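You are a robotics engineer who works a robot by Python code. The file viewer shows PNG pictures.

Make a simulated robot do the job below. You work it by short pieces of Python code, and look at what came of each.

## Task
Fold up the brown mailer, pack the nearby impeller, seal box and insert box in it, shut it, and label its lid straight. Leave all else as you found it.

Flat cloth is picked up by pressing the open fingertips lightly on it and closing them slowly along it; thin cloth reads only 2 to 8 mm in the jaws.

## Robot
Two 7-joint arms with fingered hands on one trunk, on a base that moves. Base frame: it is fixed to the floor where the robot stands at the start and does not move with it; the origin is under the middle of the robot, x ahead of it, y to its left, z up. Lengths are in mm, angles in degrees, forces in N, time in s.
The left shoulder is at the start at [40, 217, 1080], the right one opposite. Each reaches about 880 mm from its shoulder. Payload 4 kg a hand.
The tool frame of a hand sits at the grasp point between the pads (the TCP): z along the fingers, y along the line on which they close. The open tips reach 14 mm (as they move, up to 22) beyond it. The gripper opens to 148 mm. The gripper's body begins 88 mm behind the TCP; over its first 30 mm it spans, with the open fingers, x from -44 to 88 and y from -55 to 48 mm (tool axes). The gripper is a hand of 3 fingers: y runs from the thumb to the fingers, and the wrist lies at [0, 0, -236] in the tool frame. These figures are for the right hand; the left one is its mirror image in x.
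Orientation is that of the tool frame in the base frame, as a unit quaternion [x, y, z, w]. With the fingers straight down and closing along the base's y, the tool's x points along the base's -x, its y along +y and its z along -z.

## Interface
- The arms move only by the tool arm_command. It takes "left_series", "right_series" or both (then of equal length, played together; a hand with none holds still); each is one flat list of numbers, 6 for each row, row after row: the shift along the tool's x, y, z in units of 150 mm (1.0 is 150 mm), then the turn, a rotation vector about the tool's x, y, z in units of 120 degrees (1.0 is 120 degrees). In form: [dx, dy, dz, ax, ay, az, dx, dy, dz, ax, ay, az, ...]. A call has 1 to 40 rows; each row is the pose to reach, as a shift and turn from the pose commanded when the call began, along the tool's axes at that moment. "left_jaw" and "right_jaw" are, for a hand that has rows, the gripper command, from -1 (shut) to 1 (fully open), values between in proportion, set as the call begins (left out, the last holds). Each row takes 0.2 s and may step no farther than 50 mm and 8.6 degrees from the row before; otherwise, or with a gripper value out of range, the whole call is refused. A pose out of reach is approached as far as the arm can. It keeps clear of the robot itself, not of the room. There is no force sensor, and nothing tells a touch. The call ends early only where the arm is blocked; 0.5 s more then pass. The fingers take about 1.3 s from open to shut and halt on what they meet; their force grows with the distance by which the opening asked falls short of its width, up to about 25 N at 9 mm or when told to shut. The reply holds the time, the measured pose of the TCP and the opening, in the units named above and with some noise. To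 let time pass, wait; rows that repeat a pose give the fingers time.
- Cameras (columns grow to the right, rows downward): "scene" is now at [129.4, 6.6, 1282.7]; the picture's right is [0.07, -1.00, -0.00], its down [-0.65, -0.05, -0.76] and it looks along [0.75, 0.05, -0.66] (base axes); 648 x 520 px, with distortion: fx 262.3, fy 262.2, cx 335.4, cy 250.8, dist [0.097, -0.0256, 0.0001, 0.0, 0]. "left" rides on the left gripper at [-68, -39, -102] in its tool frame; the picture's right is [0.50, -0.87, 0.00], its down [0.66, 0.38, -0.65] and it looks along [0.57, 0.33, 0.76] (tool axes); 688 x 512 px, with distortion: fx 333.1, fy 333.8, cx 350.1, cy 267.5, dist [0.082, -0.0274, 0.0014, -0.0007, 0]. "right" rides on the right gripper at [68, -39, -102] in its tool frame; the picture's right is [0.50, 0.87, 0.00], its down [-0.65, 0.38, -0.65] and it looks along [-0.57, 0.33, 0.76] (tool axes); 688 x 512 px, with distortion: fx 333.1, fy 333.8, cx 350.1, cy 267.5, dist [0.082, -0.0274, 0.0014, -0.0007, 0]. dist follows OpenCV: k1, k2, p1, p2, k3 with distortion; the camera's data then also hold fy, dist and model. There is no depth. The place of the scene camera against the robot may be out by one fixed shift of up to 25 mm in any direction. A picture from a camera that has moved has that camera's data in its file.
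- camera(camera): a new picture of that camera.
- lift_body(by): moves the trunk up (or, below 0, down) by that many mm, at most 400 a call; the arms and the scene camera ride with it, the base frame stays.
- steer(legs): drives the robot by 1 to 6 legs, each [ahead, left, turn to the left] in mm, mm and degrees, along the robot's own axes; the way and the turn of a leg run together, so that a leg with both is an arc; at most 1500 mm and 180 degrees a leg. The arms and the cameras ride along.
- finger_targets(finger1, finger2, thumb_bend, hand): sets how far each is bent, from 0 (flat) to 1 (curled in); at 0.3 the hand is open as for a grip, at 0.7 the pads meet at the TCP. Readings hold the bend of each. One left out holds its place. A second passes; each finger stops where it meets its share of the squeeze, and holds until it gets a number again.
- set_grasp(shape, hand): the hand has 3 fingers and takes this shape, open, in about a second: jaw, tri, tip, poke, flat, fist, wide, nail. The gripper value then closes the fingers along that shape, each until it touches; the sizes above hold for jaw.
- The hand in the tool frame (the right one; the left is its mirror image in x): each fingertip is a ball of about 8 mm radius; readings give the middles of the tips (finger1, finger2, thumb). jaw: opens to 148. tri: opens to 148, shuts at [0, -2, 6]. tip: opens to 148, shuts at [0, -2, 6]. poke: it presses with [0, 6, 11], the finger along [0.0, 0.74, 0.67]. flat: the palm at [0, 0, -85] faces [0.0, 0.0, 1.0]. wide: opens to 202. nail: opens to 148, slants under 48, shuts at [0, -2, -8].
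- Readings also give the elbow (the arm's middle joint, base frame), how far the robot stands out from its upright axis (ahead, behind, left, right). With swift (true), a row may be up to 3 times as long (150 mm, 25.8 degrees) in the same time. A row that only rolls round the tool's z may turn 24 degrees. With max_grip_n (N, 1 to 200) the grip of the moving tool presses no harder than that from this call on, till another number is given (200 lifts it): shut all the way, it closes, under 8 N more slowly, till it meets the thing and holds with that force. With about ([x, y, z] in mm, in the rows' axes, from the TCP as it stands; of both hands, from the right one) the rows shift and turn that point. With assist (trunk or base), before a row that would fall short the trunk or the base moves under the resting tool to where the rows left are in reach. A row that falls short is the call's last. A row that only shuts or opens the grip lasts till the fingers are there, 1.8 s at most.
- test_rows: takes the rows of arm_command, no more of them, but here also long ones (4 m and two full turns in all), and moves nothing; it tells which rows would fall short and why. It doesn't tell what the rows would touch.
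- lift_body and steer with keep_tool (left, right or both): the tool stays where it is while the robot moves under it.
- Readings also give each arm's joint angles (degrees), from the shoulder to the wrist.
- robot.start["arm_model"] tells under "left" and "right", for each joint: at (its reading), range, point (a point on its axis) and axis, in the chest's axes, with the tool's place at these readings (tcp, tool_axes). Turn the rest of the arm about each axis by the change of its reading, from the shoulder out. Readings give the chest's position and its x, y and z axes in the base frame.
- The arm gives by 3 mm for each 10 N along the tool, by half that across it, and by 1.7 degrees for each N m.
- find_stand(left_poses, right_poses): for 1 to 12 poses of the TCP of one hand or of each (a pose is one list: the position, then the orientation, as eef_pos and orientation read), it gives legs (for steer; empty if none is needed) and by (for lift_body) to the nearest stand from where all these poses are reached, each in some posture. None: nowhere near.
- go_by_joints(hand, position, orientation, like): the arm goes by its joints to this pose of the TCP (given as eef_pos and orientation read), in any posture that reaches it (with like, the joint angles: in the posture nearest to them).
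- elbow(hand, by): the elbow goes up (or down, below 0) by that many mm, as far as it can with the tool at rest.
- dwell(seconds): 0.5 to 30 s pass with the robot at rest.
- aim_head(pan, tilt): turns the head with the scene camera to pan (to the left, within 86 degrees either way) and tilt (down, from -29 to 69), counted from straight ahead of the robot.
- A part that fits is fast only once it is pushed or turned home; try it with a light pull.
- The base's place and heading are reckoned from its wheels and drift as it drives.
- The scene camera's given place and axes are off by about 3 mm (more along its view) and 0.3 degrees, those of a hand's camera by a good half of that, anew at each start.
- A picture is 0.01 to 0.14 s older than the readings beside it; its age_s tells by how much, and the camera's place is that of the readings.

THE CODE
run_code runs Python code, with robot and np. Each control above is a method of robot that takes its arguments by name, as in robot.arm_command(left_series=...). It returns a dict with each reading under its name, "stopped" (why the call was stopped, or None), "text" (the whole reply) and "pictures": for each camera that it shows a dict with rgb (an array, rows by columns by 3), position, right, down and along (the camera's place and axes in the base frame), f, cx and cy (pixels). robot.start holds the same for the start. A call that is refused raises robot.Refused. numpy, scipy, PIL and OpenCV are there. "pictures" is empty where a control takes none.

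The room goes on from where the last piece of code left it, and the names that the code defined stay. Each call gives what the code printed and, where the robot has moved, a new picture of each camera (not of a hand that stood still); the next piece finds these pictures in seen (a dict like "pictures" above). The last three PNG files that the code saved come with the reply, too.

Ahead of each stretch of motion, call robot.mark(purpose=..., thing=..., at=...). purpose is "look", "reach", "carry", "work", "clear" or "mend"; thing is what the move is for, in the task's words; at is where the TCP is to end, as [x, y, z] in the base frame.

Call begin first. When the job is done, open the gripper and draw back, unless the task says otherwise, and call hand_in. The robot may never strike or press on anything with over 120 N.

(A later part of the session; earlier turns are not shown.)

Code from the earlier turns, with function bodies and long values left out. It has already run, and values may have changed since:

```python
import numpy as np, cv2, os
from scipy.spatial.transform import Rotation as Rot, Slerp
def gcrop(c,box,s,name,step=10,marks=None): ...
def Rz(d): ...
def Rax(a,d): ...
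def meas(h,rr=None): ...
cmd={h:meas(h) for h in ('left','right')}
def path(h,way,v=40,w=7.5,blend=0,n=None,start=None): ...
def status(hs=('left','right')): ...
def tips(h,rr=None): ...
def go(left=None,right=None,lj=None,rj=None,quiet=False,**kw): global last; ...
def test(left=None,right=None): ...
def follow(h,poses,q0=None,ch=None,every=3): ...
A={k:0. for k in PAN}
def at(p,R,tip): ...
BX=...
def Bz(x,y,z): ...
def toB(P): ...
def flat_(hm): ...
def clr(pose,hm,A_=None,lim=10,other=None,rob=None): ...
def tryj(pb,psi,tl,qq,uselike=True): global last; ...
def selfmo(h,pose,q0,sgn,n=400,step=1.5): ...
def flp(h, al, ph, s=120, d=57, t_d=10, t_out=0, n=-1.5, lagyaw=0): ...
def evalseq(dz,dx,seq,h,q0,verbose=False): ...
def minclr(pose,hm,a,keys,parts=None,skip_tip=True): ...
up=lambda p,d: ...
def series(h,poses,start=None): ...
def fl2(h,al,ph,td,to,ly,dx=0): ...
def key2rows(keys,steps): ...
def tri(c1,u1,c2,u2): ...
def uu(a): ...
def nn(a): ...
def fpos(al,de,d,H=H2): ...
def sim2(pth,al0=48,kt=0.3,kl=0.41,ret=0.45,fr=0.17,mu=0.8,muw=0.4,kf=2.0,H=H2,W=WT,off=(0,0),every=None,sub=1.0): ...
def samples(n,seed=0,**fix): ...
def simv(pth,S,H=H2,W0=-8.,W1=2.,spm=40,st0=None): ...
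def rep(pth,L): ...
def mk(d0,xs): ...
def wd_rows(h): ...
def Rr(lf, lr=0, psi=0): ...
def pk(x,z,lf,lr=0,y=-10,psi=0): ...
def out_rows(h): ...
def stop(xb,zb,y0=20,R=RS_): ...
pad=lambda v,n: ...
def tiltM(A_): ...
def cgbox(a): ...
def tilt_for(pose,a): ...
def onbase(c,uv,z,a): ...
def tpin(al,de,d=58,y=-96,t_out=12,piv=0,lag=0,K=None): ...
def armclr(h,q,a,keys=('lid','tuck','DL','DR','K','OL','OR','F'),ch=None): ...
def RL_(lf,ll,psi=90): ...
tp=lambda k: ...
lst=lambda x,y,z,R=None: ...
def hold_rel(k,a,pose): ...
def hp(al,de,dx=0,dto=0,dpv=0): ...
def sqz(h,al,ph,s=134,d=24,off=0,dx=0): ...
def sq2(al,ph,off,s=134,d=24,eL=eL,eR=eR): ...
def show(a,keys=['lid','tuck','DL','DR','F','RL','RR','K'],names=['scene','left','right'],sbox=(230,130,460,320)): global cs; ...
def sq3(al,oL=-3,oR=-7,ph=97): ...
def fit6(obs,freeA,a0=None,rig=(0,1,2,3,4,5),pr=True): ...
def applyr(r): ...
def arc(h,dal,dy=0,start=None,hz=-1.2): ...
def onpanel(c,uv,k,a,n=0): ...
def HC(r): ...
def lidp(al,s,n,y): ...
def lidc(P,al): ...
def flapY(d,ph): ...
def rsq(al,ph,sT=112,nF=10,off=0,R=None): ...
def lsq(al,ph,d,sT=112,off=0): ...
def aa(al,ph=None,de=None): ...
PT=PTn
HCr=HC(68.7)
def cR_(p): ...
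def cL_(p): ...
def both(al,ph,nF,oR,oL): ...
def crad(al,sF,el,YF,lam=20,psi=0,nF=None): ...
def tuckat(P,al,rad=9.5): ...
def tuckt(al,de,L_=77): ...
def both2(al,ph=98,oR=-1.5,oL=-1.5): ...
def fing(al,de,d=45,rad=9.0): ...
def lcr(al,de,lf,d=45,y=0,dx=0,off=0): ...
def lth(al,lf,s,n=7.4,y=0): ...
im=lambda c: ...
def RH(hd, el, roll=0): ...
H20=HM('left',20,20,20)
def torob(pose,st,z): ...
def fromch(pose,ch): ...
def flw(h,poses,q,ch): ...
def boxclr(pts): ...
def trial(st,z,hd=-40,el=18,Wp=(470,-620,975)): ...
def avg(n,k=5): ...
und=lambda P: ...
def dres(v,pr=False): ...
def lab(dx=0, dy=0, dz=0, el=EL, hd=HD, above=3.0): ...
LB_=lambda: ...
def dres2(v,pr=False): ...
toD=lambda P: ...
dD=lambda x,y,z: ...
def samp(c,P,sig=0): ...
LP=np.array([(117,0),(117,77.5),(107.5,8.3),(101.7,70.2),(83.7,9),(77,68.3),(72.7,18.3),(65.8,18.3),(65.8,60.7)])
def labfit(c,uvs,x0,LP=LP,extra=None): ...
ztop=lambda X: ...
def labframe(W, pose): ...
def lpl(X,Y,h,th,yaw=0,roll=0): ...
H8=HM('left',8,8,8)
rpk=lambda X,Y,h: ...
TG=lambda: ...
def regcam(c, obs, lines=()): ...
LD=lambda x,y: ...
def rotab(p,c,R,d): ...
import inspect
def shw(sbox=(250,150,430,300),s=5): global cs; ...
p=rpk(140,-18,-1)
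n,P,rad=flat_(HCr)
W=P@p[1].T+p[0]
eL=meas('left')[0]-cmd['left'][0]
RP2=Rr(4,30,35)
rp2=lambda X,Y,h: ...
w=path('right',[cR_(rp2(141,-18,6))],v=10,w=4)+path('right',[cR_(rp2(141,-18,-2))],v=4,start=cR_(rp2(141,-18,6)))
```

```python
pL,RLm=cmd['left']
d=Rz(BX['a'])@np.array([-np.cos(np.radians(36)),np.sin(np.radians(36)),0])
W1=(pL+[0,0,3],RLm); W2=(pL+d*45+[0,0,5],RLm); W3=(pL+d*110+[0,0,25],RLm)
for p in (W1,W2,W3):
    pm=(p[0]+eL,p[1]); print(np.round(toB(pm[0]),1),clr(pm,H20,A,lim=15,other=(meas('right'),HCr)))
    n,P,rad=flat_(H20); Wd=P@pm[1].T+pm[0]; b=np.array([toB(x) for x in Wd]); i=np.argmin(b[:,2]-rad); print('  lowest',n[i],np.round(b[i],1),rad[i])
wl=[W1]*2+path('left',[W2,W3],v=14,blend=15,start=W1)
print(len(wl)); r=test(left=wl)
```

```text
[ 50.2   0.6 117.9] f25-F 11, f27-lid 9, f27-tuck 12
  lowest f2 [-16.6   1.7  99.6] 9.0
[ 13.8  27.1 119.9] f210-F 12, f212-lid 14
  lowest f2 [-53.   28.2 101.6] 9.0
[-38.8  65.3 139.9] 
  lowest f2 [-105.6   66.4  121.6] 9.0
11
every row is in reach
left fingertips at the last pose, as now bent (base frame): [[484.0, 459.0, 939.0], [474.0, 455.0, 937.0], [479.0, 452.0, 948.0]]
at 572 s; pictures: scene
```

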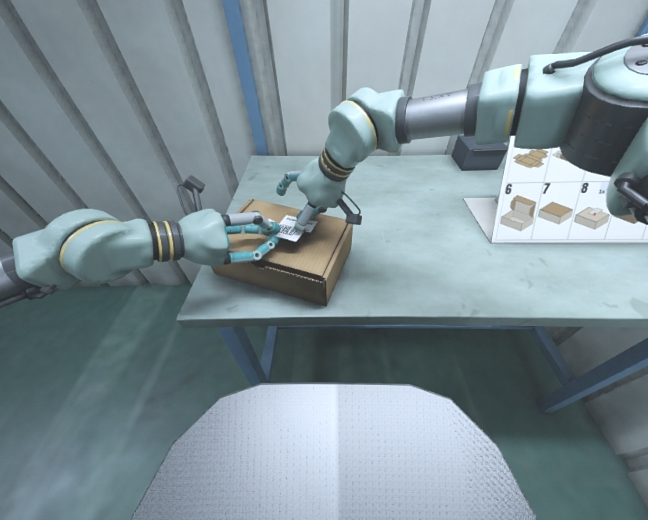

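```python
wl=[(pL,RLm)]+path('left',[(pL+d*8+[0,0,2],RLm),(pL+d*55+[0,0,5],RLm)],v=12,blend=4,start=(pL,RLm))
robot.mark(purpose='clear',thing='label',at=[float(v) for v in wl[-1][0]])
go(left=wl,lj=-0.7)
shw()
```

```text
left pos [502.  412.2 921.8] err [ 0.2 -2.3 -0.1] rot err 0.4 w 21.7 q [  58.6   73.2  -66.   129.4 -104.9   24.9  -22.2] elb [ 232.   832.7 1012. ]
    tips [[519.5, 417.5, 915.1], [490.7, 404.6, 907.8], [503.5, 399.6, 936.8]] bend [0.65, 0.64, 0.64]
clock 574.9 stopped None chest [16.4, 297.7, 1067.7]
at 575 s; pictures: scene, left, scene.png, left.png, right.png
```

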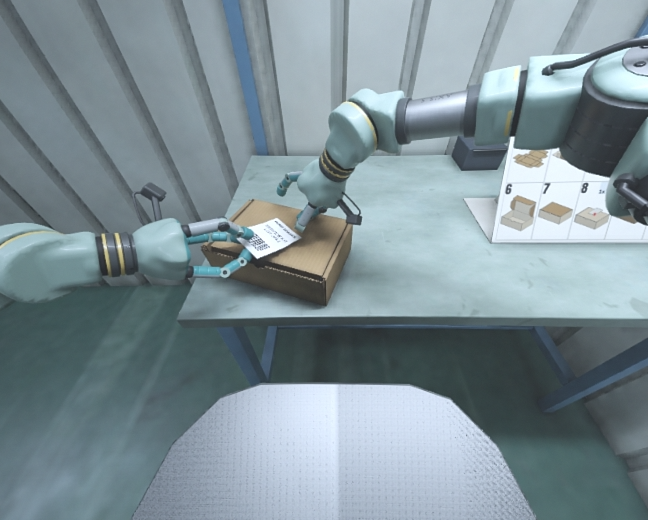

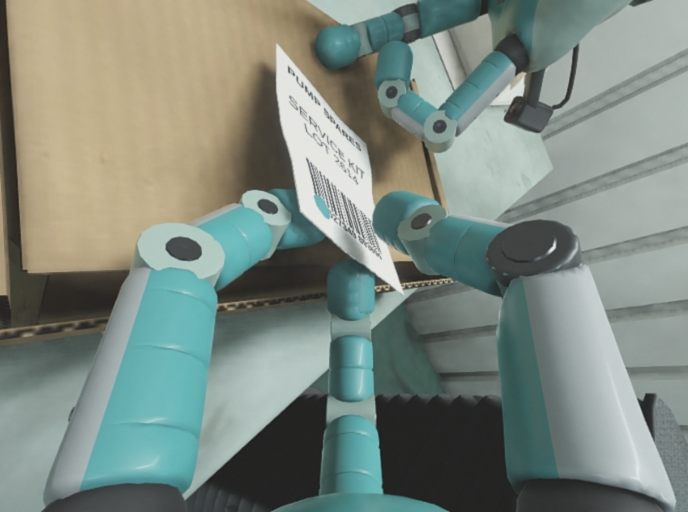

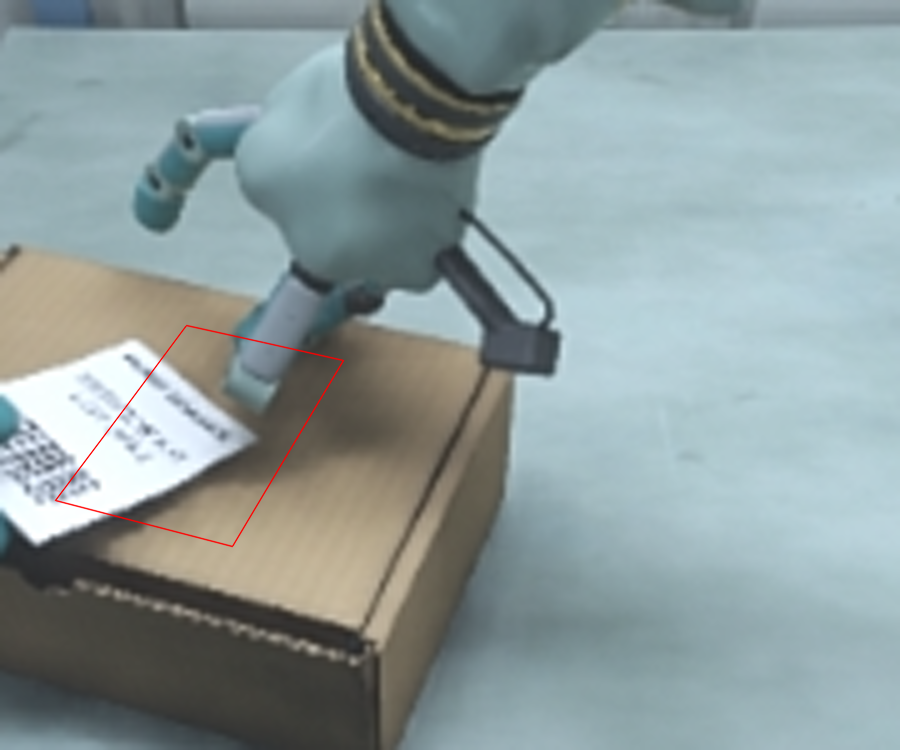

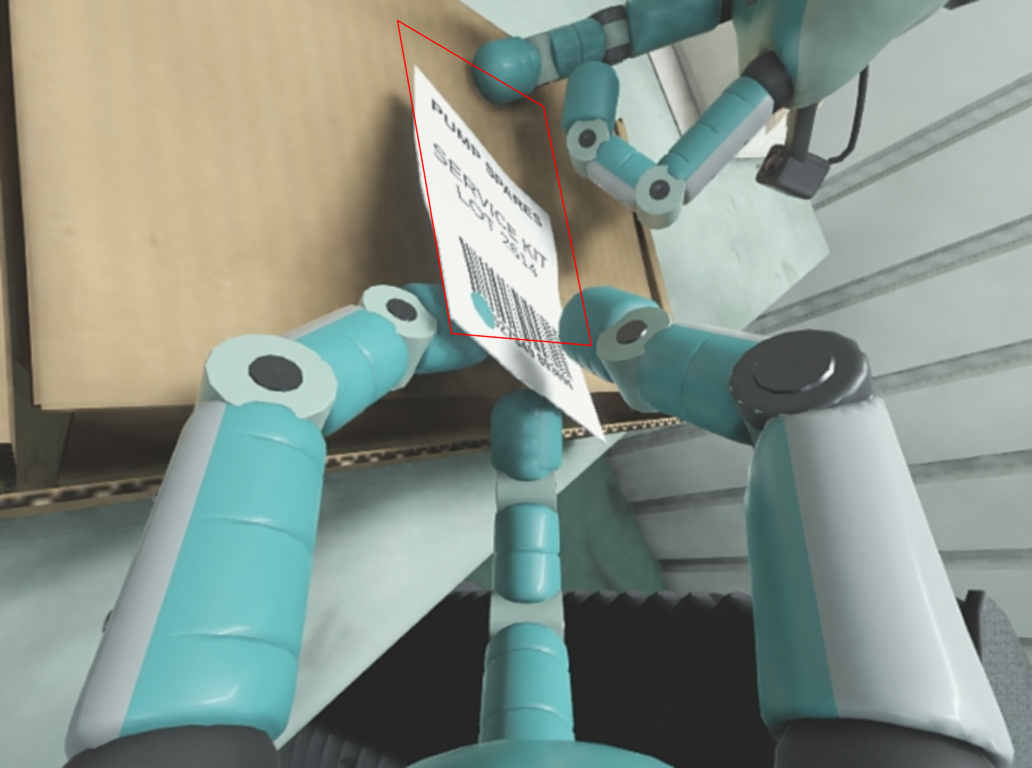

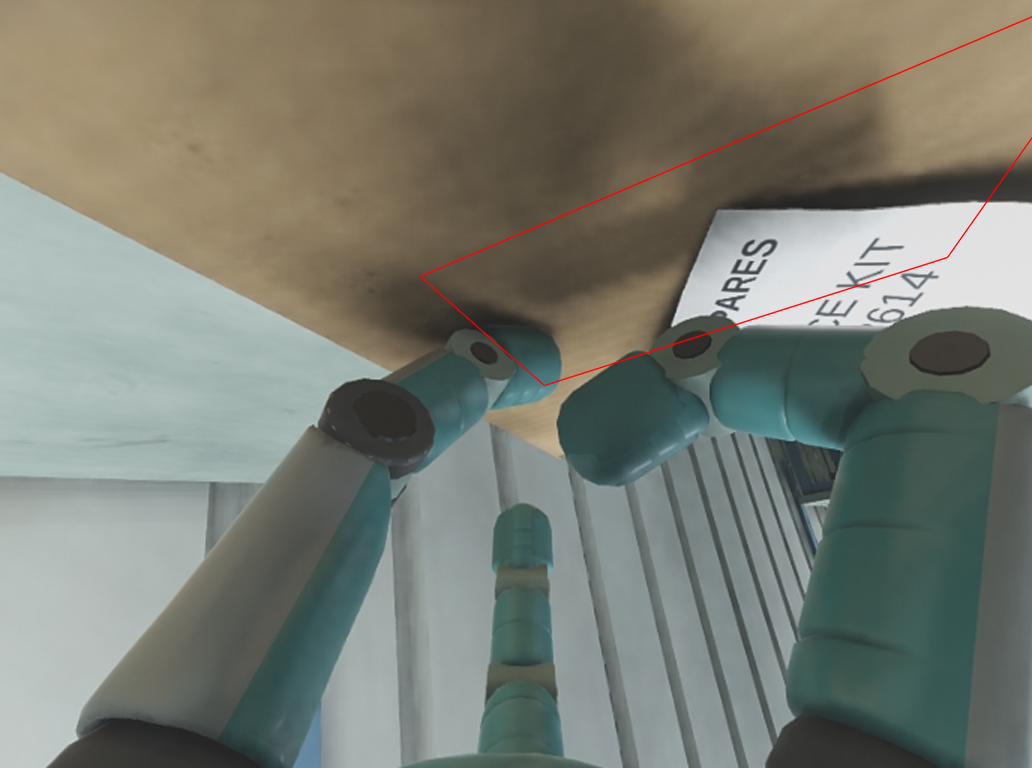

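```python
cl=avg('left',6); csn=avg('scene',6); cr=avg('right',4)
gcrop(cl,(240,30,440,310),4,'left.png',step=10)
gcrop(csn,(205,195,325,285),9,'scene.png',step=5)
gcrop(cr,(400,100,688,300),4,'right.png',step=10)
print(LP); status()
print(np.round([toB(t) for t in tips('right')],1).tolist(), np.round([toB(t) for t in tips('left')],1).tolist())
```

```text
[[117.    0. ]
 [117.   77.5]
 [107.5   8.3]
 [101.7  70.2]
 [ 83.7   9. ]
 [ 77.   68.3]
 [ 72.7  18.3]
 [ 65.8  18.3]
 [ 65.8  60.7]]
left pos [502.  412.2 921.8] err [ 0.2 -2.3 -0.1] rot err 0.4 w 21.7 q [  58.6   73.2  -66.   129.4 -104.9   24.9  -22.2] elb [ 232.   832.7 1012. ]
    tips [[519.5, 417.5, 915.1], [490.7, 404.6, 907.8], [503.5, 399.6, 936.8]] bend [0.65, 0.64, 0.64]
right pos [603.1 303.7 896. ] err [-1.8 -4.2  0.8] rot err 0.2 w 26.2 q [ 107.3   12.2 -112.1   83.   -84.3   51.4  124.3] elb [ 368.   -10.4 1163.8]
    tips [[576.4, 295.9, 921.7], [654.6, 345.4, 925.2], [604.6, 308.3, 892.8]] bend [0.78, 0.36, 0.93]
clock 574.9 stopped None chest [16.4, 297.7, 1067.7]
[[121.4, -40.5, 118.7], [170.6, 37.8, 122.2], [141.6, -17.1, 89.8]] [[17.7, 44.7, 112.1], [-2.7, 20.7, 104.8], [11.0, 21.6, 133.8]]
at 575 s; pictures: left.png, scene.png, right.png
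```

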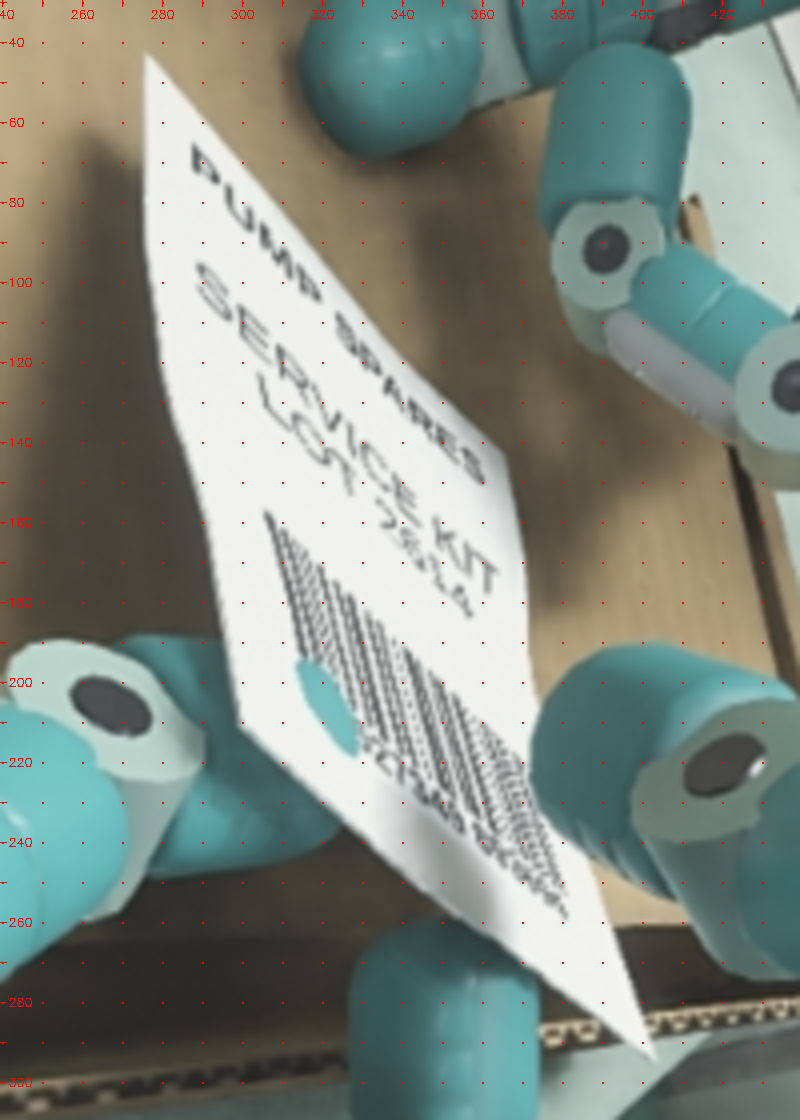

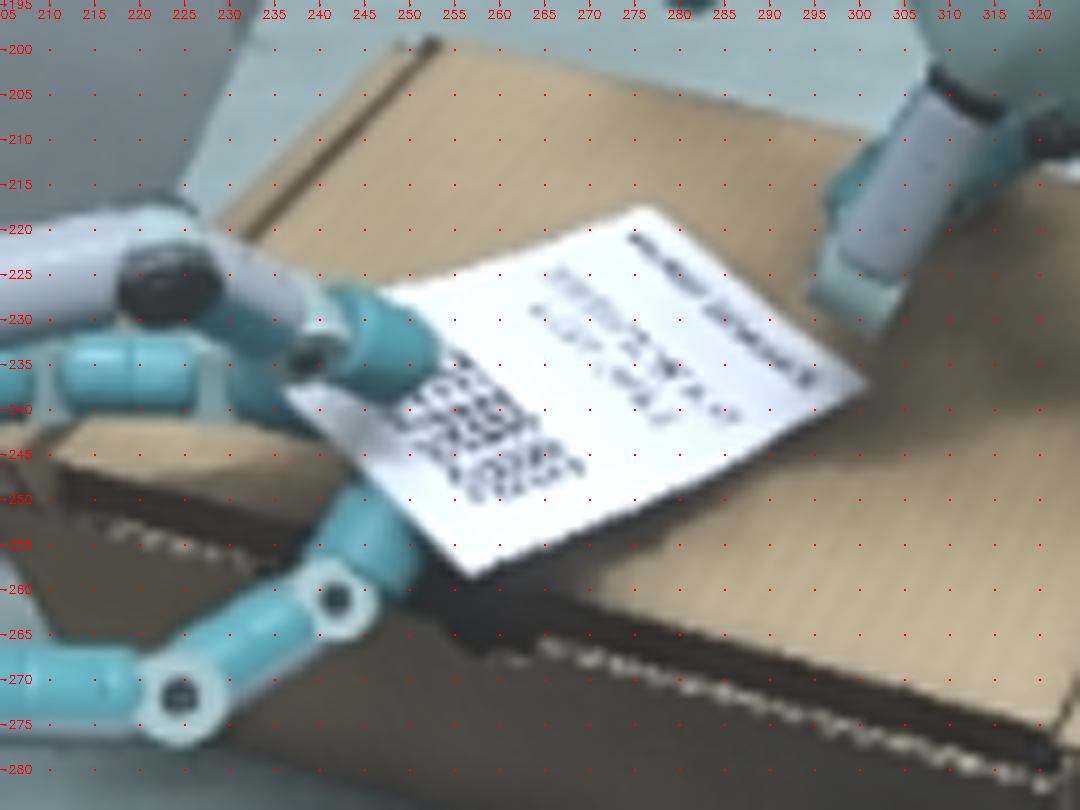

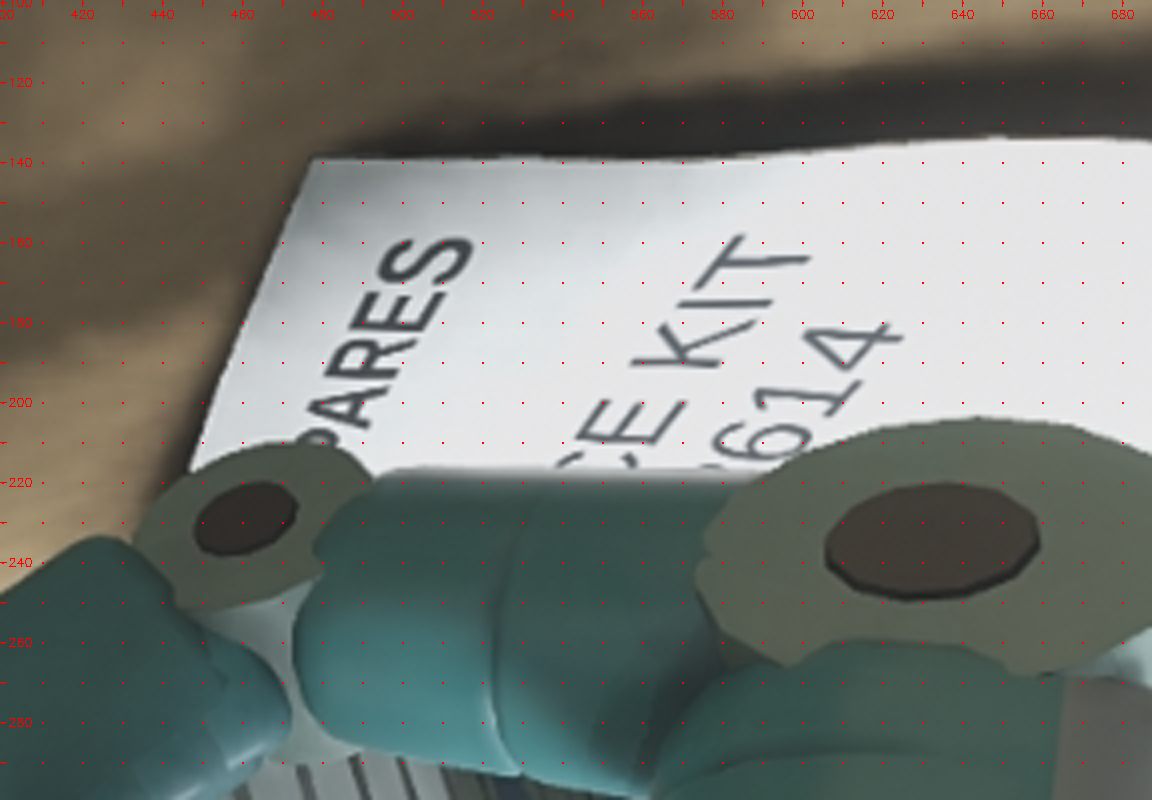

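```python
UL={'FL':(276,42.5),'FR':(365.5,143),'NL':(299,211),'NR':(403.5,294.5)}
US={'FL':(276,217),'FR':(301.3,237.2),'NL':(236,238),'NR':(257,258.8)}
C={}
for k in UL:
    C[k],e=tri(cl,UL[k],csn,US[k]); print(k,C[k],e,'over lid %.1f'%(C[k][2]-ztop(C[k][0])))
print('FR l-r',tri(cl,UL['FR'],cr,(477.5,138.7)),'FR s-r',tri(csn,US['FR'],cr,(477.5,138.7)))
for a,b in(('FL','FR'),('NL','NR'),('NL','FL'),('NR','FR')):
    v=C[b]-C[a]; print(a,b,'len %.1f'%np.linalg.norm(v),'az %.1f'%np.degrees(np.arctan2(v[1],v[0])),'el %.1f'%np.degrees(np.arcsin(v[2]/np.linalg.norm(v))))
cb=avg('scene',6); gcrop(cb,(480,100,648,260),6,'scene.png',step=0)
```

```text
FL [117.7  28.5  95.3] 0.8 over lid 15.0
FR [ 90.7 -42.3  81.1] 0.6 over lid 1.6
NL [ 17.6  53.3 116.3] 5.9 over lid 38.8
NR [-14.3  -7.2 109.5] 1.5 over lid 32.9
FR l-r (array([ 91.1, -42.7,  81. ]), np.float64(0.2)) FR s-r (array([ 90.9, -42.1,  80.5]), np.float64(0.0))
FL FR len 77.1 az -110.9 el -10.6
NL NR len 68.7 az -117.8 el -5.7
NL FL len 105.2 az -13.9 el -11.5
NR FR len 114.3 az -18.5 el -14.4
at 575 s; pictures: scene.png
```

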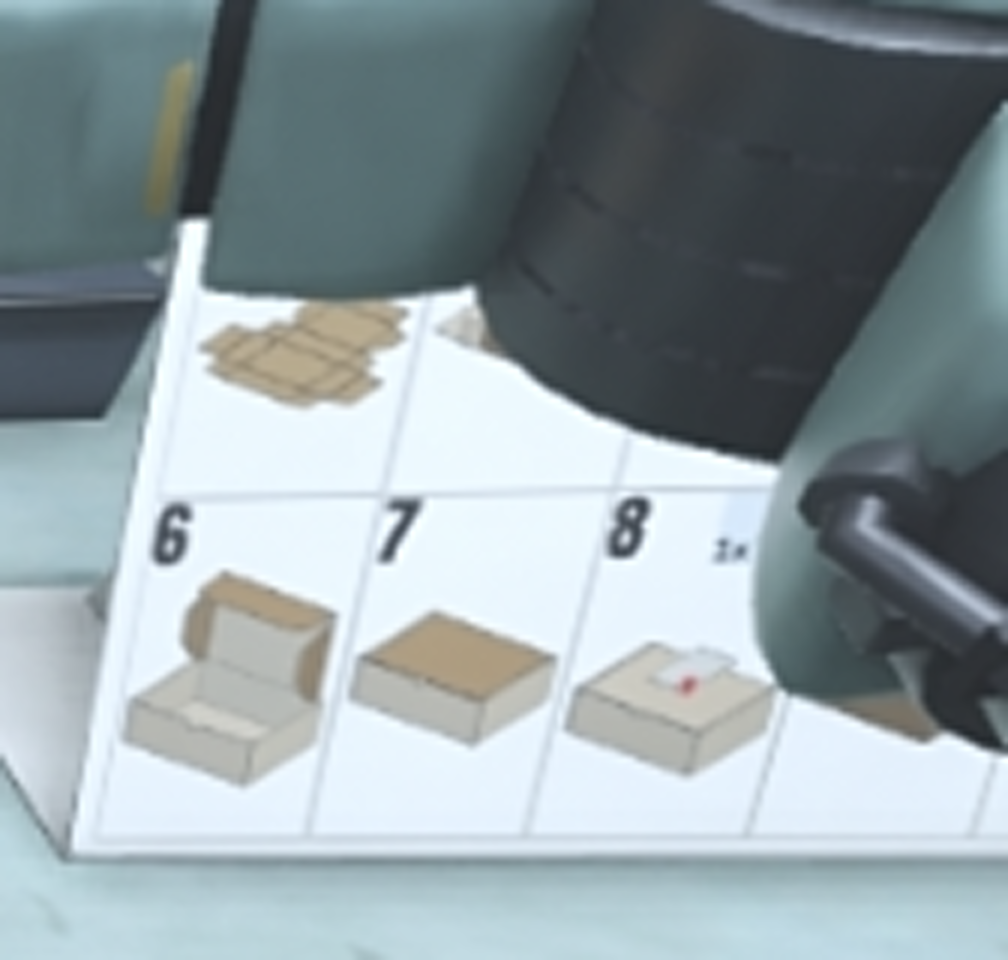

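```python
for h in ('left','right'):
    print(h,[j['range'] for j in robot.start['arm_model'][h]['joints']] if 'joints' in robot.start['arm_model'][h] else robot.start['arm_model'][h].keys())
PL0=(pL.copy(),RLm.copy())
print(np.round(toB(PL0[0]),1), np.round(Rz(BX['a']).T@RLm,2))
```

```text
left dict_keys(['at', 'range', 'point', 'axis', 'slides', 'tcp', 'tool_axes'])
right dict_keys(['at', 'range', 'point', 'axis', 'slides', 'tcp', 'tool_axes'])
[ 47.5   2.  113.9] [[-0.6 -0.1  0.8]
 [-0.7  0.4 -0.6]
 [-0.2 -0.9 -0.4]]
at 575 s; pictures: none, as the robot has not moved
```

```python
for h in ('left','right'): print(h,robot.start['arm_model'][h]['range'])
pc=cmd['left'][0]
def dBv(x,y,z): return Rz(BX['a'])@np.array([x,y,z],float)
print('swing'); follow('left',[(pc+dBv(-21,-18,0),RLm)])
for dy in (0,10,19):
    print('heading +',dy); follow('left',[(pc,Rz(dy)@RLm),(PL0[0],Rz(dy)@RLm)],every=1)
for lf,lr,psi in ((4,30,35),(-6,30,35),(-15,30,35),(-6,30,55),(-15,20,55),(-15,30,20),(-25,25,35)):
    R=Rr(lf,lr,psi); print(lf,lr,psi)
    follow('right',[at(Bz(X,Y,ztop(X)+8),R,PT) for X,Y in((141,12),(100,-48))],every=1)
    p=at(Bz(100,-18,ztop(100)+8),R,PT); n,P,rad=flat_(HCr); W=np.array([toB(x) for x in P@p[1].T+p[0]]); m=n=='f1'
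    print('    f1 pts',np.round(W[m][[3,7,11]]).tolist(),'f2 tip',np.round(W[n=='f2'][-1]), clr(p,HCr,A,lim=-20,other=((PL0[0]+eL,RLm),H20)))
```

```text
left [[-66.0, 170.0], [-23.0, 147.0], [-147.0, 147.0], [2.0, 144.0], [-164.0, 164.0], [-164.0, 164.0], [-172.0, 172.0]]
right [[-66.0, 170.0], [-23.0, 147.0], [-147.0, 147.0], [2.0, 144.0], [-164.0, 164.0], [-164.0, 164.0], [-172.0, 172.0]]
swing
0 [475.1 407.3 921.9] q [  57.   75.  -66.  134. -114.   25.  -13.] e 0 0 elb [ 225.  839. 1010.] wr [ 372.  601. 1007.]
heading + 0
0 [501.8 414.5 921.9] q [  59.   73.  -66.  129. -103.   25.  -25.] e 0 0 elb [ 235.  835. 1009.] wr [ 398.  608. 1007.]
1 [528.  366.1 916.9] q [  61.   63.  -67.  125. -118.   30.  -13.] e 0 0 elb [283. 800. 986.] wr [ 425.  560. 1002.]
heading + 10
0 [501.8 414.5 921.9] q [  52.   72.  -59.  136. -141.   34.   11.] e 0 0 elb [233. 832. 994.] wr [ 366.  587. 1007.]
1 [528.  366.1 916.9] q [  54.   61.  -60.  132. -148.   43.   10.] e 0 0 elb [283. 793. 961.] wr [ 393.  539. 1002.]
heading + 19
0 [501.8 414.5 921.9] q [  71.   80.  -81.  129. -105.   18.  -12.] e 41 12 elb [ 207.  851. 1042.] wr [ 385.  637. 1013.]
1 [528.  366.1 916.9] q [  65.   67.  -72.  121. -105.   25.  -16.] e 48 15 elb [ 267.  816. 1006.] wr [ 439.  596. 1004.]
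4 30 35
0 [614.8 332.  897.1] q [ 106.    7. -111.   76.  -83.   53.  121.] e 0 0 elb [ 377.   21. 1158.] wr [ 551.  232. 1101.]
1 [551.9 295.5 896. ] q [ 111.   16. -115.   97.  -90.   47.  137.] e 0 0 elb [ 354.  -34. 1186.] wr [ 488.  195. 1100.]
    f1 pts [[39.0, -54.0, 136.0], [53.0, -40.0, 114.0], [74.0, -39.0, 117.0]] f2 tip [127.  36. 121.] f18-other 16
-6 30 35
0 [615.6 331.6 897.1] q [ 102.    6. -108.   66.  -73.   63.  108.] e 0 0 elb [ 382.   26. 1137.] wr [ 584.  216. 1100.]
1 [552.7 295.1 896. ] q [ 106.   17. -110.   89.  -77.   54.  123.] e 0 0 elb [ 360.  -41. 1160.] wr [ 521.  180. 1099.]
    f1 pts [[49.0, -54.0, 146.0], [59.0, -40.0, 122.0], [80.0, -39.0, 121.0]] f2 tip [132.  36. 116.] f18-other 14
-15 30 35
0 [616.3 331.2 897. ] q [  99.    4. -105.   55.  -67.   73.   98.] e 0 0 elb [ 387.   40. 1118.] wr [ 613.  202. 1094.]
1 [553.4 294.8 895.9] q [ 102.   17. -107.   81.  -70.   62.  112.] e 0 0 elb [ 366.  -39. 1138.] wr [ 550.  166. 1093.]
    f1 pts [[58.0, -54.0, 153.0], [65.0, -40.0, 128.0], [85.0, -39.0, 124.0]] f2 tip [136.  36. 110.] f18-other 13
-6 30 55
0 [615.7 331.5 897.1] q [ 101.    7. -106.   65.  -75.   64.   88.] e 0 0 elb [ 383.   25. 1133.] wr [ 584.  216. 1100.]
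1 [552.8 295.1 896. ] q [ 105.   17. -109.   89.  -79.   55.  103.] e 0 0 elb [ 361.  -42. 1155.] wr [ 521.  180. 1099.]
    f1 pts [[53.0, -71.0, 136.0], [62.0, -53.0, 114.0], [81.0, -46.0, 117.0]] f2 tip [110.  41. 121.] 
-15 20 55
0 [616.9 332.  897.5] q [ 100.   -6. -110.   38.  -70.   90.   67.] e 0 0 elb [ 388.  102. 1122.] wr [ 634.  235. 1111.]
1 [554.1 295.5 896.3] q [ 105.   10. -109.   72.  -71.   76.   86.] e 0 0 elb [ 375.    3. 1152.] wr [ 571.  198. 1110.]
    f1 pts [[63.0, -63.0, 151.0], [68.0, -49.0, 125.0], [87.0, -40.0, 124.0]] f2 tip [112.  46. 109.] f18-other 21
-15 30 20
0 [616.2 331.3 897. ] q [  99.    4. -107.   55.  -66.   72.  112.] e 0 0 elb [ 387.   40. 1121.] wr [ 613.  202. 1094.]
1 [553.4 294.8 895.9] q [ 103.   17. -108.   81.  -68.   61.  127.] e 0 0 elb [ 366.  -38. 1142.] wr [ 550.  166. 1093.]
    f1 pts [[61.0, -41.0, 160.0], [67.0, -30.0, 134.0], [86.0, -33.0, 127.0]] f2 tip [149.  27. 102.] f17-other 5
-25 25 35
0 [617.4 331.2 897. ] q [  96.   -8. -110.   23.  -65.  101.   76.] e 0 0 elb [ 390.  118. 1094.] wr [ 656.  203. 1091.]
1 [554.5 294.8 895.8] q [ 100.   12. -107.   66.  -64.   79.   99.] e 0 0 elb [ 378.   -8. 1125.] wr [ 593.  166. 1089.]
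    f1 pts [[72.0, -50.0, 162.0], [73.0, -37.0, 135.0], [92.0, -36.0, 127.0]] f2 tip [137.  38.  99.] f18-other 14
at 575 s; pictures: none, as the robot has not moved
```

```python
FRc=np.array([91,-42.4]); f1=np.array([17.7,44.7])
def arc(a):
    v=Rz(a)[:2,:2]@(f1-FRc)+FRc-f1; return (pc+dBv(v[0],v[1],0),RLm)
wl=[arc(a) for a in (4,9.5,14)]
t=robot.test_rows(left_series=series('left',wl)); print(t['text'])
if 'every row' in t['text']:
    robot.mark(purpose='mend',thing='label',at=[float(v) for v in wl[-1][0]])
    go(left=wl)
    cl=avg('left',4); csn=avg('scene',4); cr=avg('right',3)
    gcrop(cl,(200,10,460,330),3,'left.png',step=10)
    gcrop(csn,(205,195,325,285),9,'scene.png',step=5)
    gcrop(cr,(400,100,688,300),4,'right.png',step=10)
```

```text
every row is in reach
left fingertips at the last pose, as now bent (base frame): [[495.0, 406.0, 916.0], [466.0, 394.0, 909.0], [480.0, 388.0, 938.0]]
left pos [477.4 401.5 922.7] err [ 1.4 -2.8  0.8] rot err 0.4 w 22.3 q [  55.5   73.9  -63.6  135.5 -118.5   26.4   -9.3] elb [ 227.7  836.9 1005.6]
    tips [[495.9, 407.2, 915.7], [466.1, 393.9, 908.7], [478.9, 388.9, 937.7]] bend [0.64, 0.64, 0.64]
clock 576.0 stopped None chest [16.3, 297.7, 1067.7]
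at 576 s; pictures: scene, left, left.png, scene.png, right.png
```

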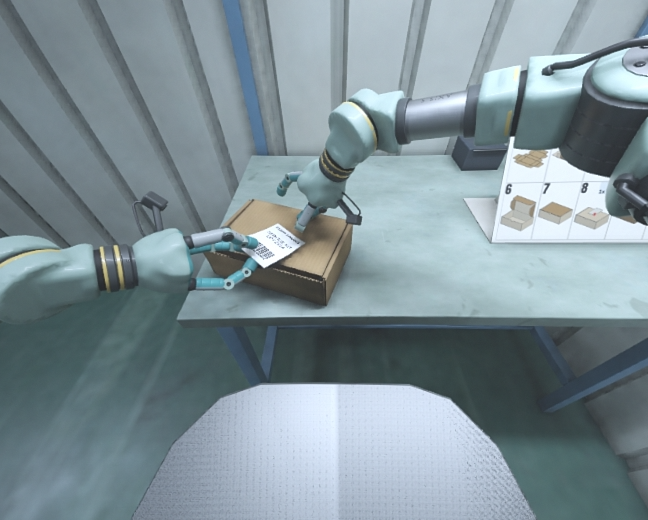

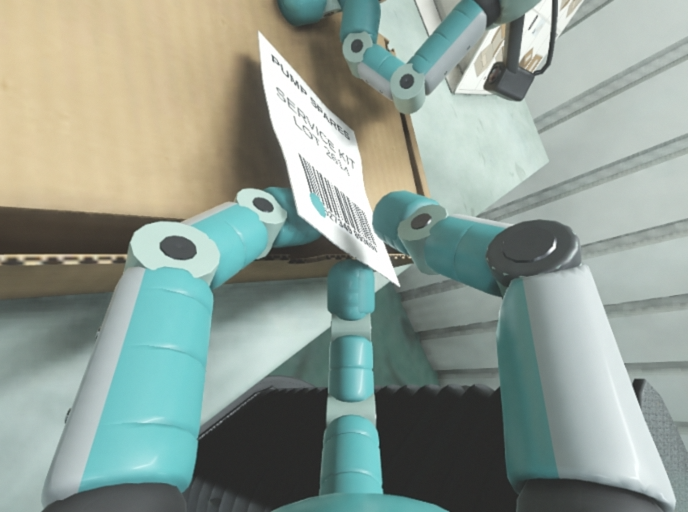

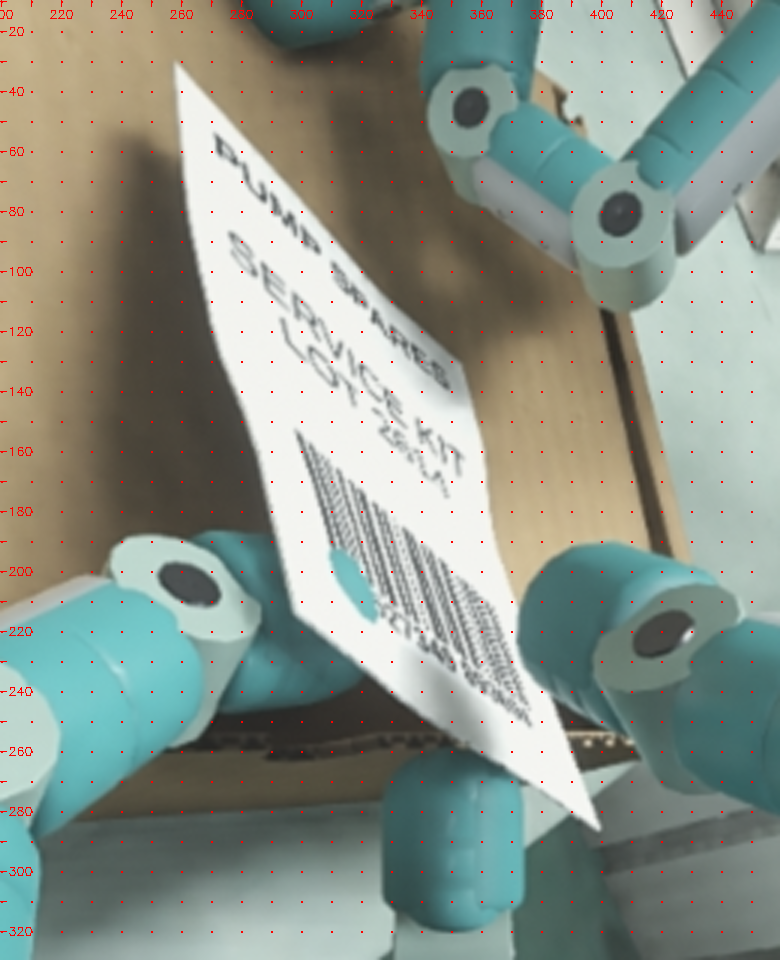

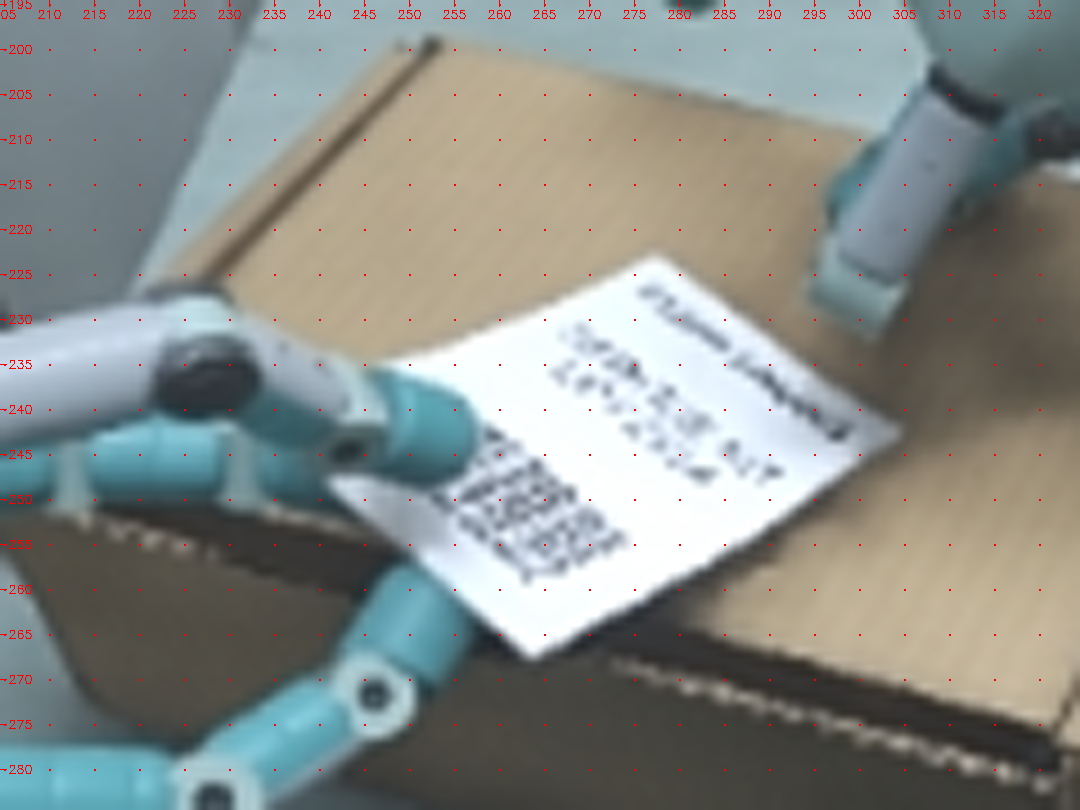

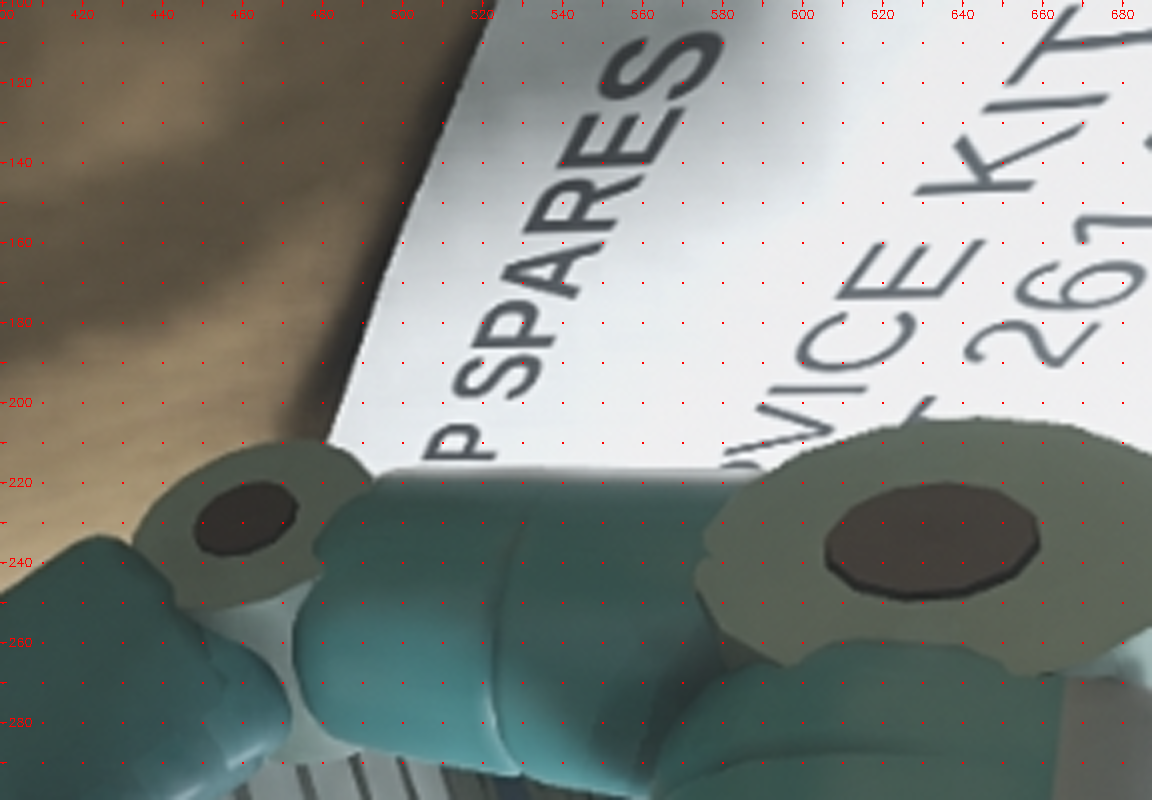

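```python
UL={'FL':(257.3,29.5),'FR':(353,131),'NR':(399.5,286.5)}
US={'FL':(277.3,222.3),'FR':(305,242.5),'NR':(263.6,268)}
C={}
for k in UL:
    C[k],e=tri(cl,UL[k],csn,US[k]); print(k,C[k],e,'over lid %.1f'%(C[k][2]-ztop(C[k][0])))
def edges(C,prs=(('FR','FL'),('NR','FR'))):
    for a,b in prs:
        v=C[b]-C[a]; print(a,b,'len %.1f'%np.linalg.norm(v),'az %.1f'%np.degrees(np.arctan2(v[1],v[0])),'el %.1f'%np.degrees(np.arcsin(v[2]/np.linalg.norm(v))))
edges(C)
tl=np.array([toB(t) for t in tips('left')]); print(np.round(tl,1))
F1L=meas('left')[1].T@(tips('left')[0]-meas('left')[0]); print('F1 tool',F1L)
eL=meas('left')[0]-cmd['left'][0]
RLc=cmd['left'][1]
def lf1(X,Y,h,yaw=0,roll=0,pitch=0,R0=None):   # finger1 ball centre at X,Y, h over the lid; turns in the box frame
    R=Rz(BX['a'])@Rax([1,0,0],roll)@Rax([0,1,0],pitch)@Rz(yaw)@Rz(BX['a']).T@(RLc if R0 is None else R0); return at(Bz(X,Y,ztop(X)+h),R,F1L)
for yaw,roll,pitch in((16,-10,0),(16,0,0),(16,-10,8),(12,-10,0)):
    p=lf1(50,3,33,yaw,roll,pitch); w=path('left',[cL_(p)],v=15,w=4)
    t=robot.test_rows(left_series=series('left',w)); print(yaw,roll,pitch,t['text'][:400]); follow('left',w,every=20)
    n,P,rad=flat_(H20); b=np.array([toB(x) for x in P@p[1].T+p[0]])
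    for f in('f1','f2'): m=n==f; i=np.argmin(b[m][:,2]); print('   lowest',f,np.round(b[m][i],1))
```

```text
FL [101.4  16.8  95.7] 1.6 over lid 15.9
FR [ 79.6 -55.4  79.7] 0.3 over lid 0.5
NR [-28.8 -28.4 108.5] 1.7 over lid 32.3
FR FL len 77.1 az 73.2 el 12.0
NR FR len 115.4 az -14.0 el -14.5
[[  0.9  25.3 112.7]
 [-20.3   0.4 105.7]
 [ -6.6   1.4 134.7]]
F1 tool [-17.3   9.5   6. ]
16 -10 0 every row is in reach
left fingertips at the last pose, as now bent (base frame): [[531.0, 366.0, 914.0], [506.0, 344.0, 913.0], [522.0, 347.0, 940.0]]
0 [483.5 395.3 922.2] q [  53.   71.  -62.  135. -128.   29.    0.] e 0 0 elb [237. 830. 994.] wr [ 371.  586. 1004.]
4 [513.7 359.5 923.3] q [  45.   58.  -52.  137. -160.   49.   25.] e 0 0 elb [274. 785. 931.] wr [367. 530. 994.]
   lowest f1 [ 49.9   3.1 110.9]
   lowest f2 [-24.6 -32.3 106.2]
16 0 0 every row is in reach
left fingertips at the last pose, as now bent (base frame): [[531.0, 366.0, 914.0], [506.0, 345.0, 907.0], [520.0, 343.0, 936.0]]
0 [485.3 392.7 921.5] q [  54.   70.  -61.  136. -133.   32.    2.] e 0 0 elb [242. 827. 991.] wr [ 369.  579. 1007.]
3 [513.  358.1 920.6] q [  42.   52.  -43.  139. -161.   64.    7.] e 0 0 elb [282. 764. 903.] wr [ 360.  516. 1006.]
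   lowest f1 [ 49.9   3.2 111. ]
   lowest f2 [-24.6 -30.9 100.1]
16 -10 8 every row is in reach
left fingertips at the last pose, as now bent (base frame): [[531.0, 366.0, 914.0], [505.0, 345.0, 915.0], [525.0, 346.0, 940.0]]
0 [483.8 395.3 922.4] q [  55.   71.  -62.  135. -125.   31.   -2.] e 0 0 elb [240. 829. 997.] wr [ 374.  585. 1010.]
4 [514.7 359.2 924.7] q [  55.   59.  -57.  135. -147.   53.   21.] e 0 0 elb [292. 785. 961.] wr [ 382.  528. 1023.]
   lowest f1 [ 49.8   3.1 111. ]
   lowest f2 [ 34.4 -27.9 110.9]
12 -10 0 every row is in reach
left fingertips at the last pose, as now bent (base frame): [[531.0, 366.0, 914.0], [504.0, 346.0, 913.0], [520.0, 348.0, 940.0]]
0 [485.3 393.4 922.2] q [  53.   71.  -62.  135. -127.   28.   -0.] e 0 0 elb [239. 829. 993.] wr [ 374.  585. 1003.]
3 [513.  360.6 923.2] q [  46.   60.  -53.  135. -151.   41.   21.] e 0 0 elb [269. 793. 940.] wr [377. 541. 991.]
   lowest f1 [ 49.9   3.1 110.9]
   lowest f2 [-26.8 -27.1 105.3]
at 576 s; pictures: scene
```

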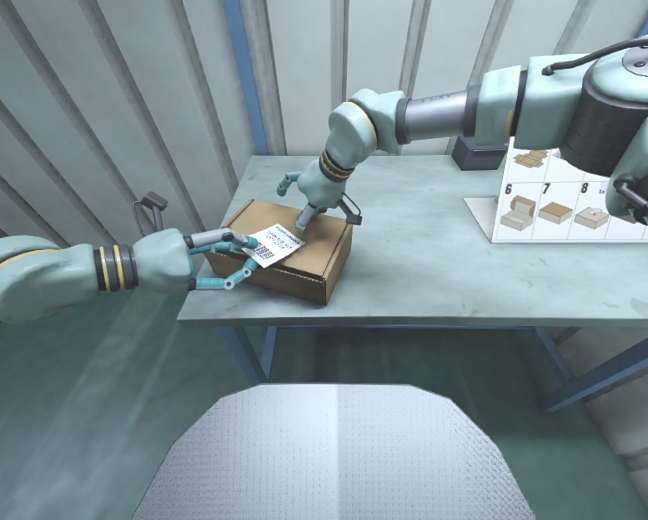

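```python
YC=0; XF=153
TG=lambda:[(np.array([Bz(x,y,ztop(x)) for x,y in ((XF,YC+38.75),(XF,YC),(XF,YC-38.75),(XF-58,YC-38.75),(XF-117,YC-38.75),(XF-117,YC+38.75),(XF-58,YC+38.75),(XF,YC+38.75))]),(255,0,0))]
RB_=Rz(BX['a'])
L0=Rot.from_euler('ZYX',[-14,14.5,12.4],degrees=True).as_matrix()
def lf2(X,Y,h,yaw=0,pitch=14.5,roll=0):   # label's nominal attitude in the box frame
    R=RB_@Rot.from_euler('ZYX',[yaw,pitch,roll],degrees=True).as_matrix()@L0.T@RB_.T@RLc; return at(Bz(X,Y,ztop(X)+h),R,F1L)
RP3=Rr(-4,30,52); rp3=lambda X,Y,h:at(Bz(X,Y,ztop(X)+8+h),RP3,PT)
eR=np.array([-2.2,-3.8,0.3])
w=path('right',[cR_(rp3(145,33,0)),cR_(rp3(145,-33,0)),cR_(rp3(95,-33,0)),cR_(rp3(95,33,0)),cR_(rp3(42,33,0)),cR_(rp3(42,-33,0))])
print(robot.test_rows(right_series=series('right',w))['text'][:300]); follow('right',w,every=2)
for p in (lf2(50,21,36,pitch=17),lf2(52,21,13,pitch=20),lf2(52,21,13,pitch=25)):
    w=path('left',[cL_(p)],v=15,w=4); print(robot.test_rows(left_series=series('left',w))['text'][:300]); follow('left',w,every=20)
    n,P,rad=flat_(H20); b=np.array([toB(x) for x in P@p[1].T+p[0]])
    for f in('f1','f2'): m=n==f; i=np.argmin(b[m][:,2]); print('   lowest',f,np.round(b[m][i],1))
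    print('   ',clr(p,H20,A,lim=8,other=(rp3(100,0,0),HCr)),'|',clr(p,H20,A,lim=-20,other=(rp3(100,30,0),HCr)))
```

```text
every row is in reach
right fingertips at the last pose, as now bent (base frame): [[483.0, 321.0, 920.0], [546.0, 388.0, 923.0], [507.0, 340.0, 891.0]]
0 [617.2 329.5 896. ] q [ 104.    7. -109.   72.  -79.   57.  107.] e 0 0 elb [ 379.   20. 1146.] wr [ 566.  223. 1100.]
2 [615.1 320.7 896.9] q [ 102.    8. -107.   69.  -76.   61.   93.] e 0 0 elb [ 380.   14. 1138.] wr [ 577.  208. 1101.]
4 [561.1 312.6 895.7] q [ 106.   14. -109.   87.  -80.   54.  108.] e 0 0 elb [ 366.  -24. 1158.] wr [ 523.  200. 1099.]
6 [580.6 376.4 895.4] q [ 104.    4. -108.   75.  -79.   56.  106.] e 0 0 elb [ 382.   41. 1149.] wr [ 543.  264. 1099.]
8 [525.3 371.7 894.1] q [ 108.    8. -110.   91.  -84.   49.  122.] e 0 0 elb [ 372.   16. 1172.] wr [ 487.  259. 1098.]
9 [509.  337.5 894.1] q [ 109.   14. -112.   99.  -86.   48.  124.] e 0 0 elb [ 361.  -19. 1179.] wr [ 471.  225. 1098.]
every row is in reach
left fingertips at the last pose, as now bent (base frame): [[539.0, 382.0, 917.0], [514.0, 360.0, 917.0], [532.0, 363.0, 944.0]]
0 [483.7 399.5 922.8] q [  54.   72.  -62.  135. -124.   28.   -3.] e 0 0 elb [234. 833. 998.] wr [ 373.  590. 1006.]
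5 [522.2 375.5 927.3] q [  47.   61.  -52.  136. -154.   47.   25.] e 0 0 elb [269. 795. 945.] wr [ 376.  544. 1003.]
   lowest f1 [ 49.9  21.1 113.9]
   lowest f2 [  9.8 -13.1 113.4]
    f212-other 16 | thumb12-other 6, f112-other 9, f212-other -1
every row is in reach
left fingertips at the last pose, as now bent (base frame): [[540.0, 381.0, 894.0], [516.0, 359.0, 895.0], [535.0, 362.0, 921.0]]
0 [484.1 399.3 919. ] q [  54.   72.  -62.  134. -124.   28.   -3.] e 0 0 elb [235. 832. 997.] wr [ 374.  589. 1004.]
5 [524.5 374.4 904.8] q [  47.   60.  -54.  134. -153.   47.   24.] e 0 0 elb [271. 792. 941.] wr [382. 541. 992.]
   lowest f1 [51.8 21.1 91. ]
   lowest f2 [ 38.  -10.6  91.3]
    thumb12-other 16, f111-lid -2, f14-tuck 5, f26-F 2, f211-lid -1, f28-tuck 4, f212-other 21 | thumb12-other -9, f112-other 14, f212-other 15
every row is in reach
left fingertips at the last pose, as now bent (base frame): [[540.0, 381.0, 894.0], [516.0, 359.0, 896.0], [537.0, 361.0, 921.0]]
0 [484.2 399.2 919.1] q [  55.   72.  -62.  134. -124.   30.   -3.] e 0 0 elb [237. 831. 998.] wr [ 375.  589. 1007.]
5 [525.4 374.  905.5] q [  53.   60.  -57.  133. -147.   52.   22.] e 0 0 elb [284. 790. 957.] wr [ 390.  537. 1009.]
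   lowest f1 [51.8 21.1 91. ]
   lowest f2 [ 38.  -10.6  92.5]
    thumb12-other 15, f111-lid -1, f26-F 7, f212-lid 1, f28-tuck 7, f212-other 21 | thumb12-other -10, f112-other 14, f212-other 14
at 576 s; pictures: scene
```

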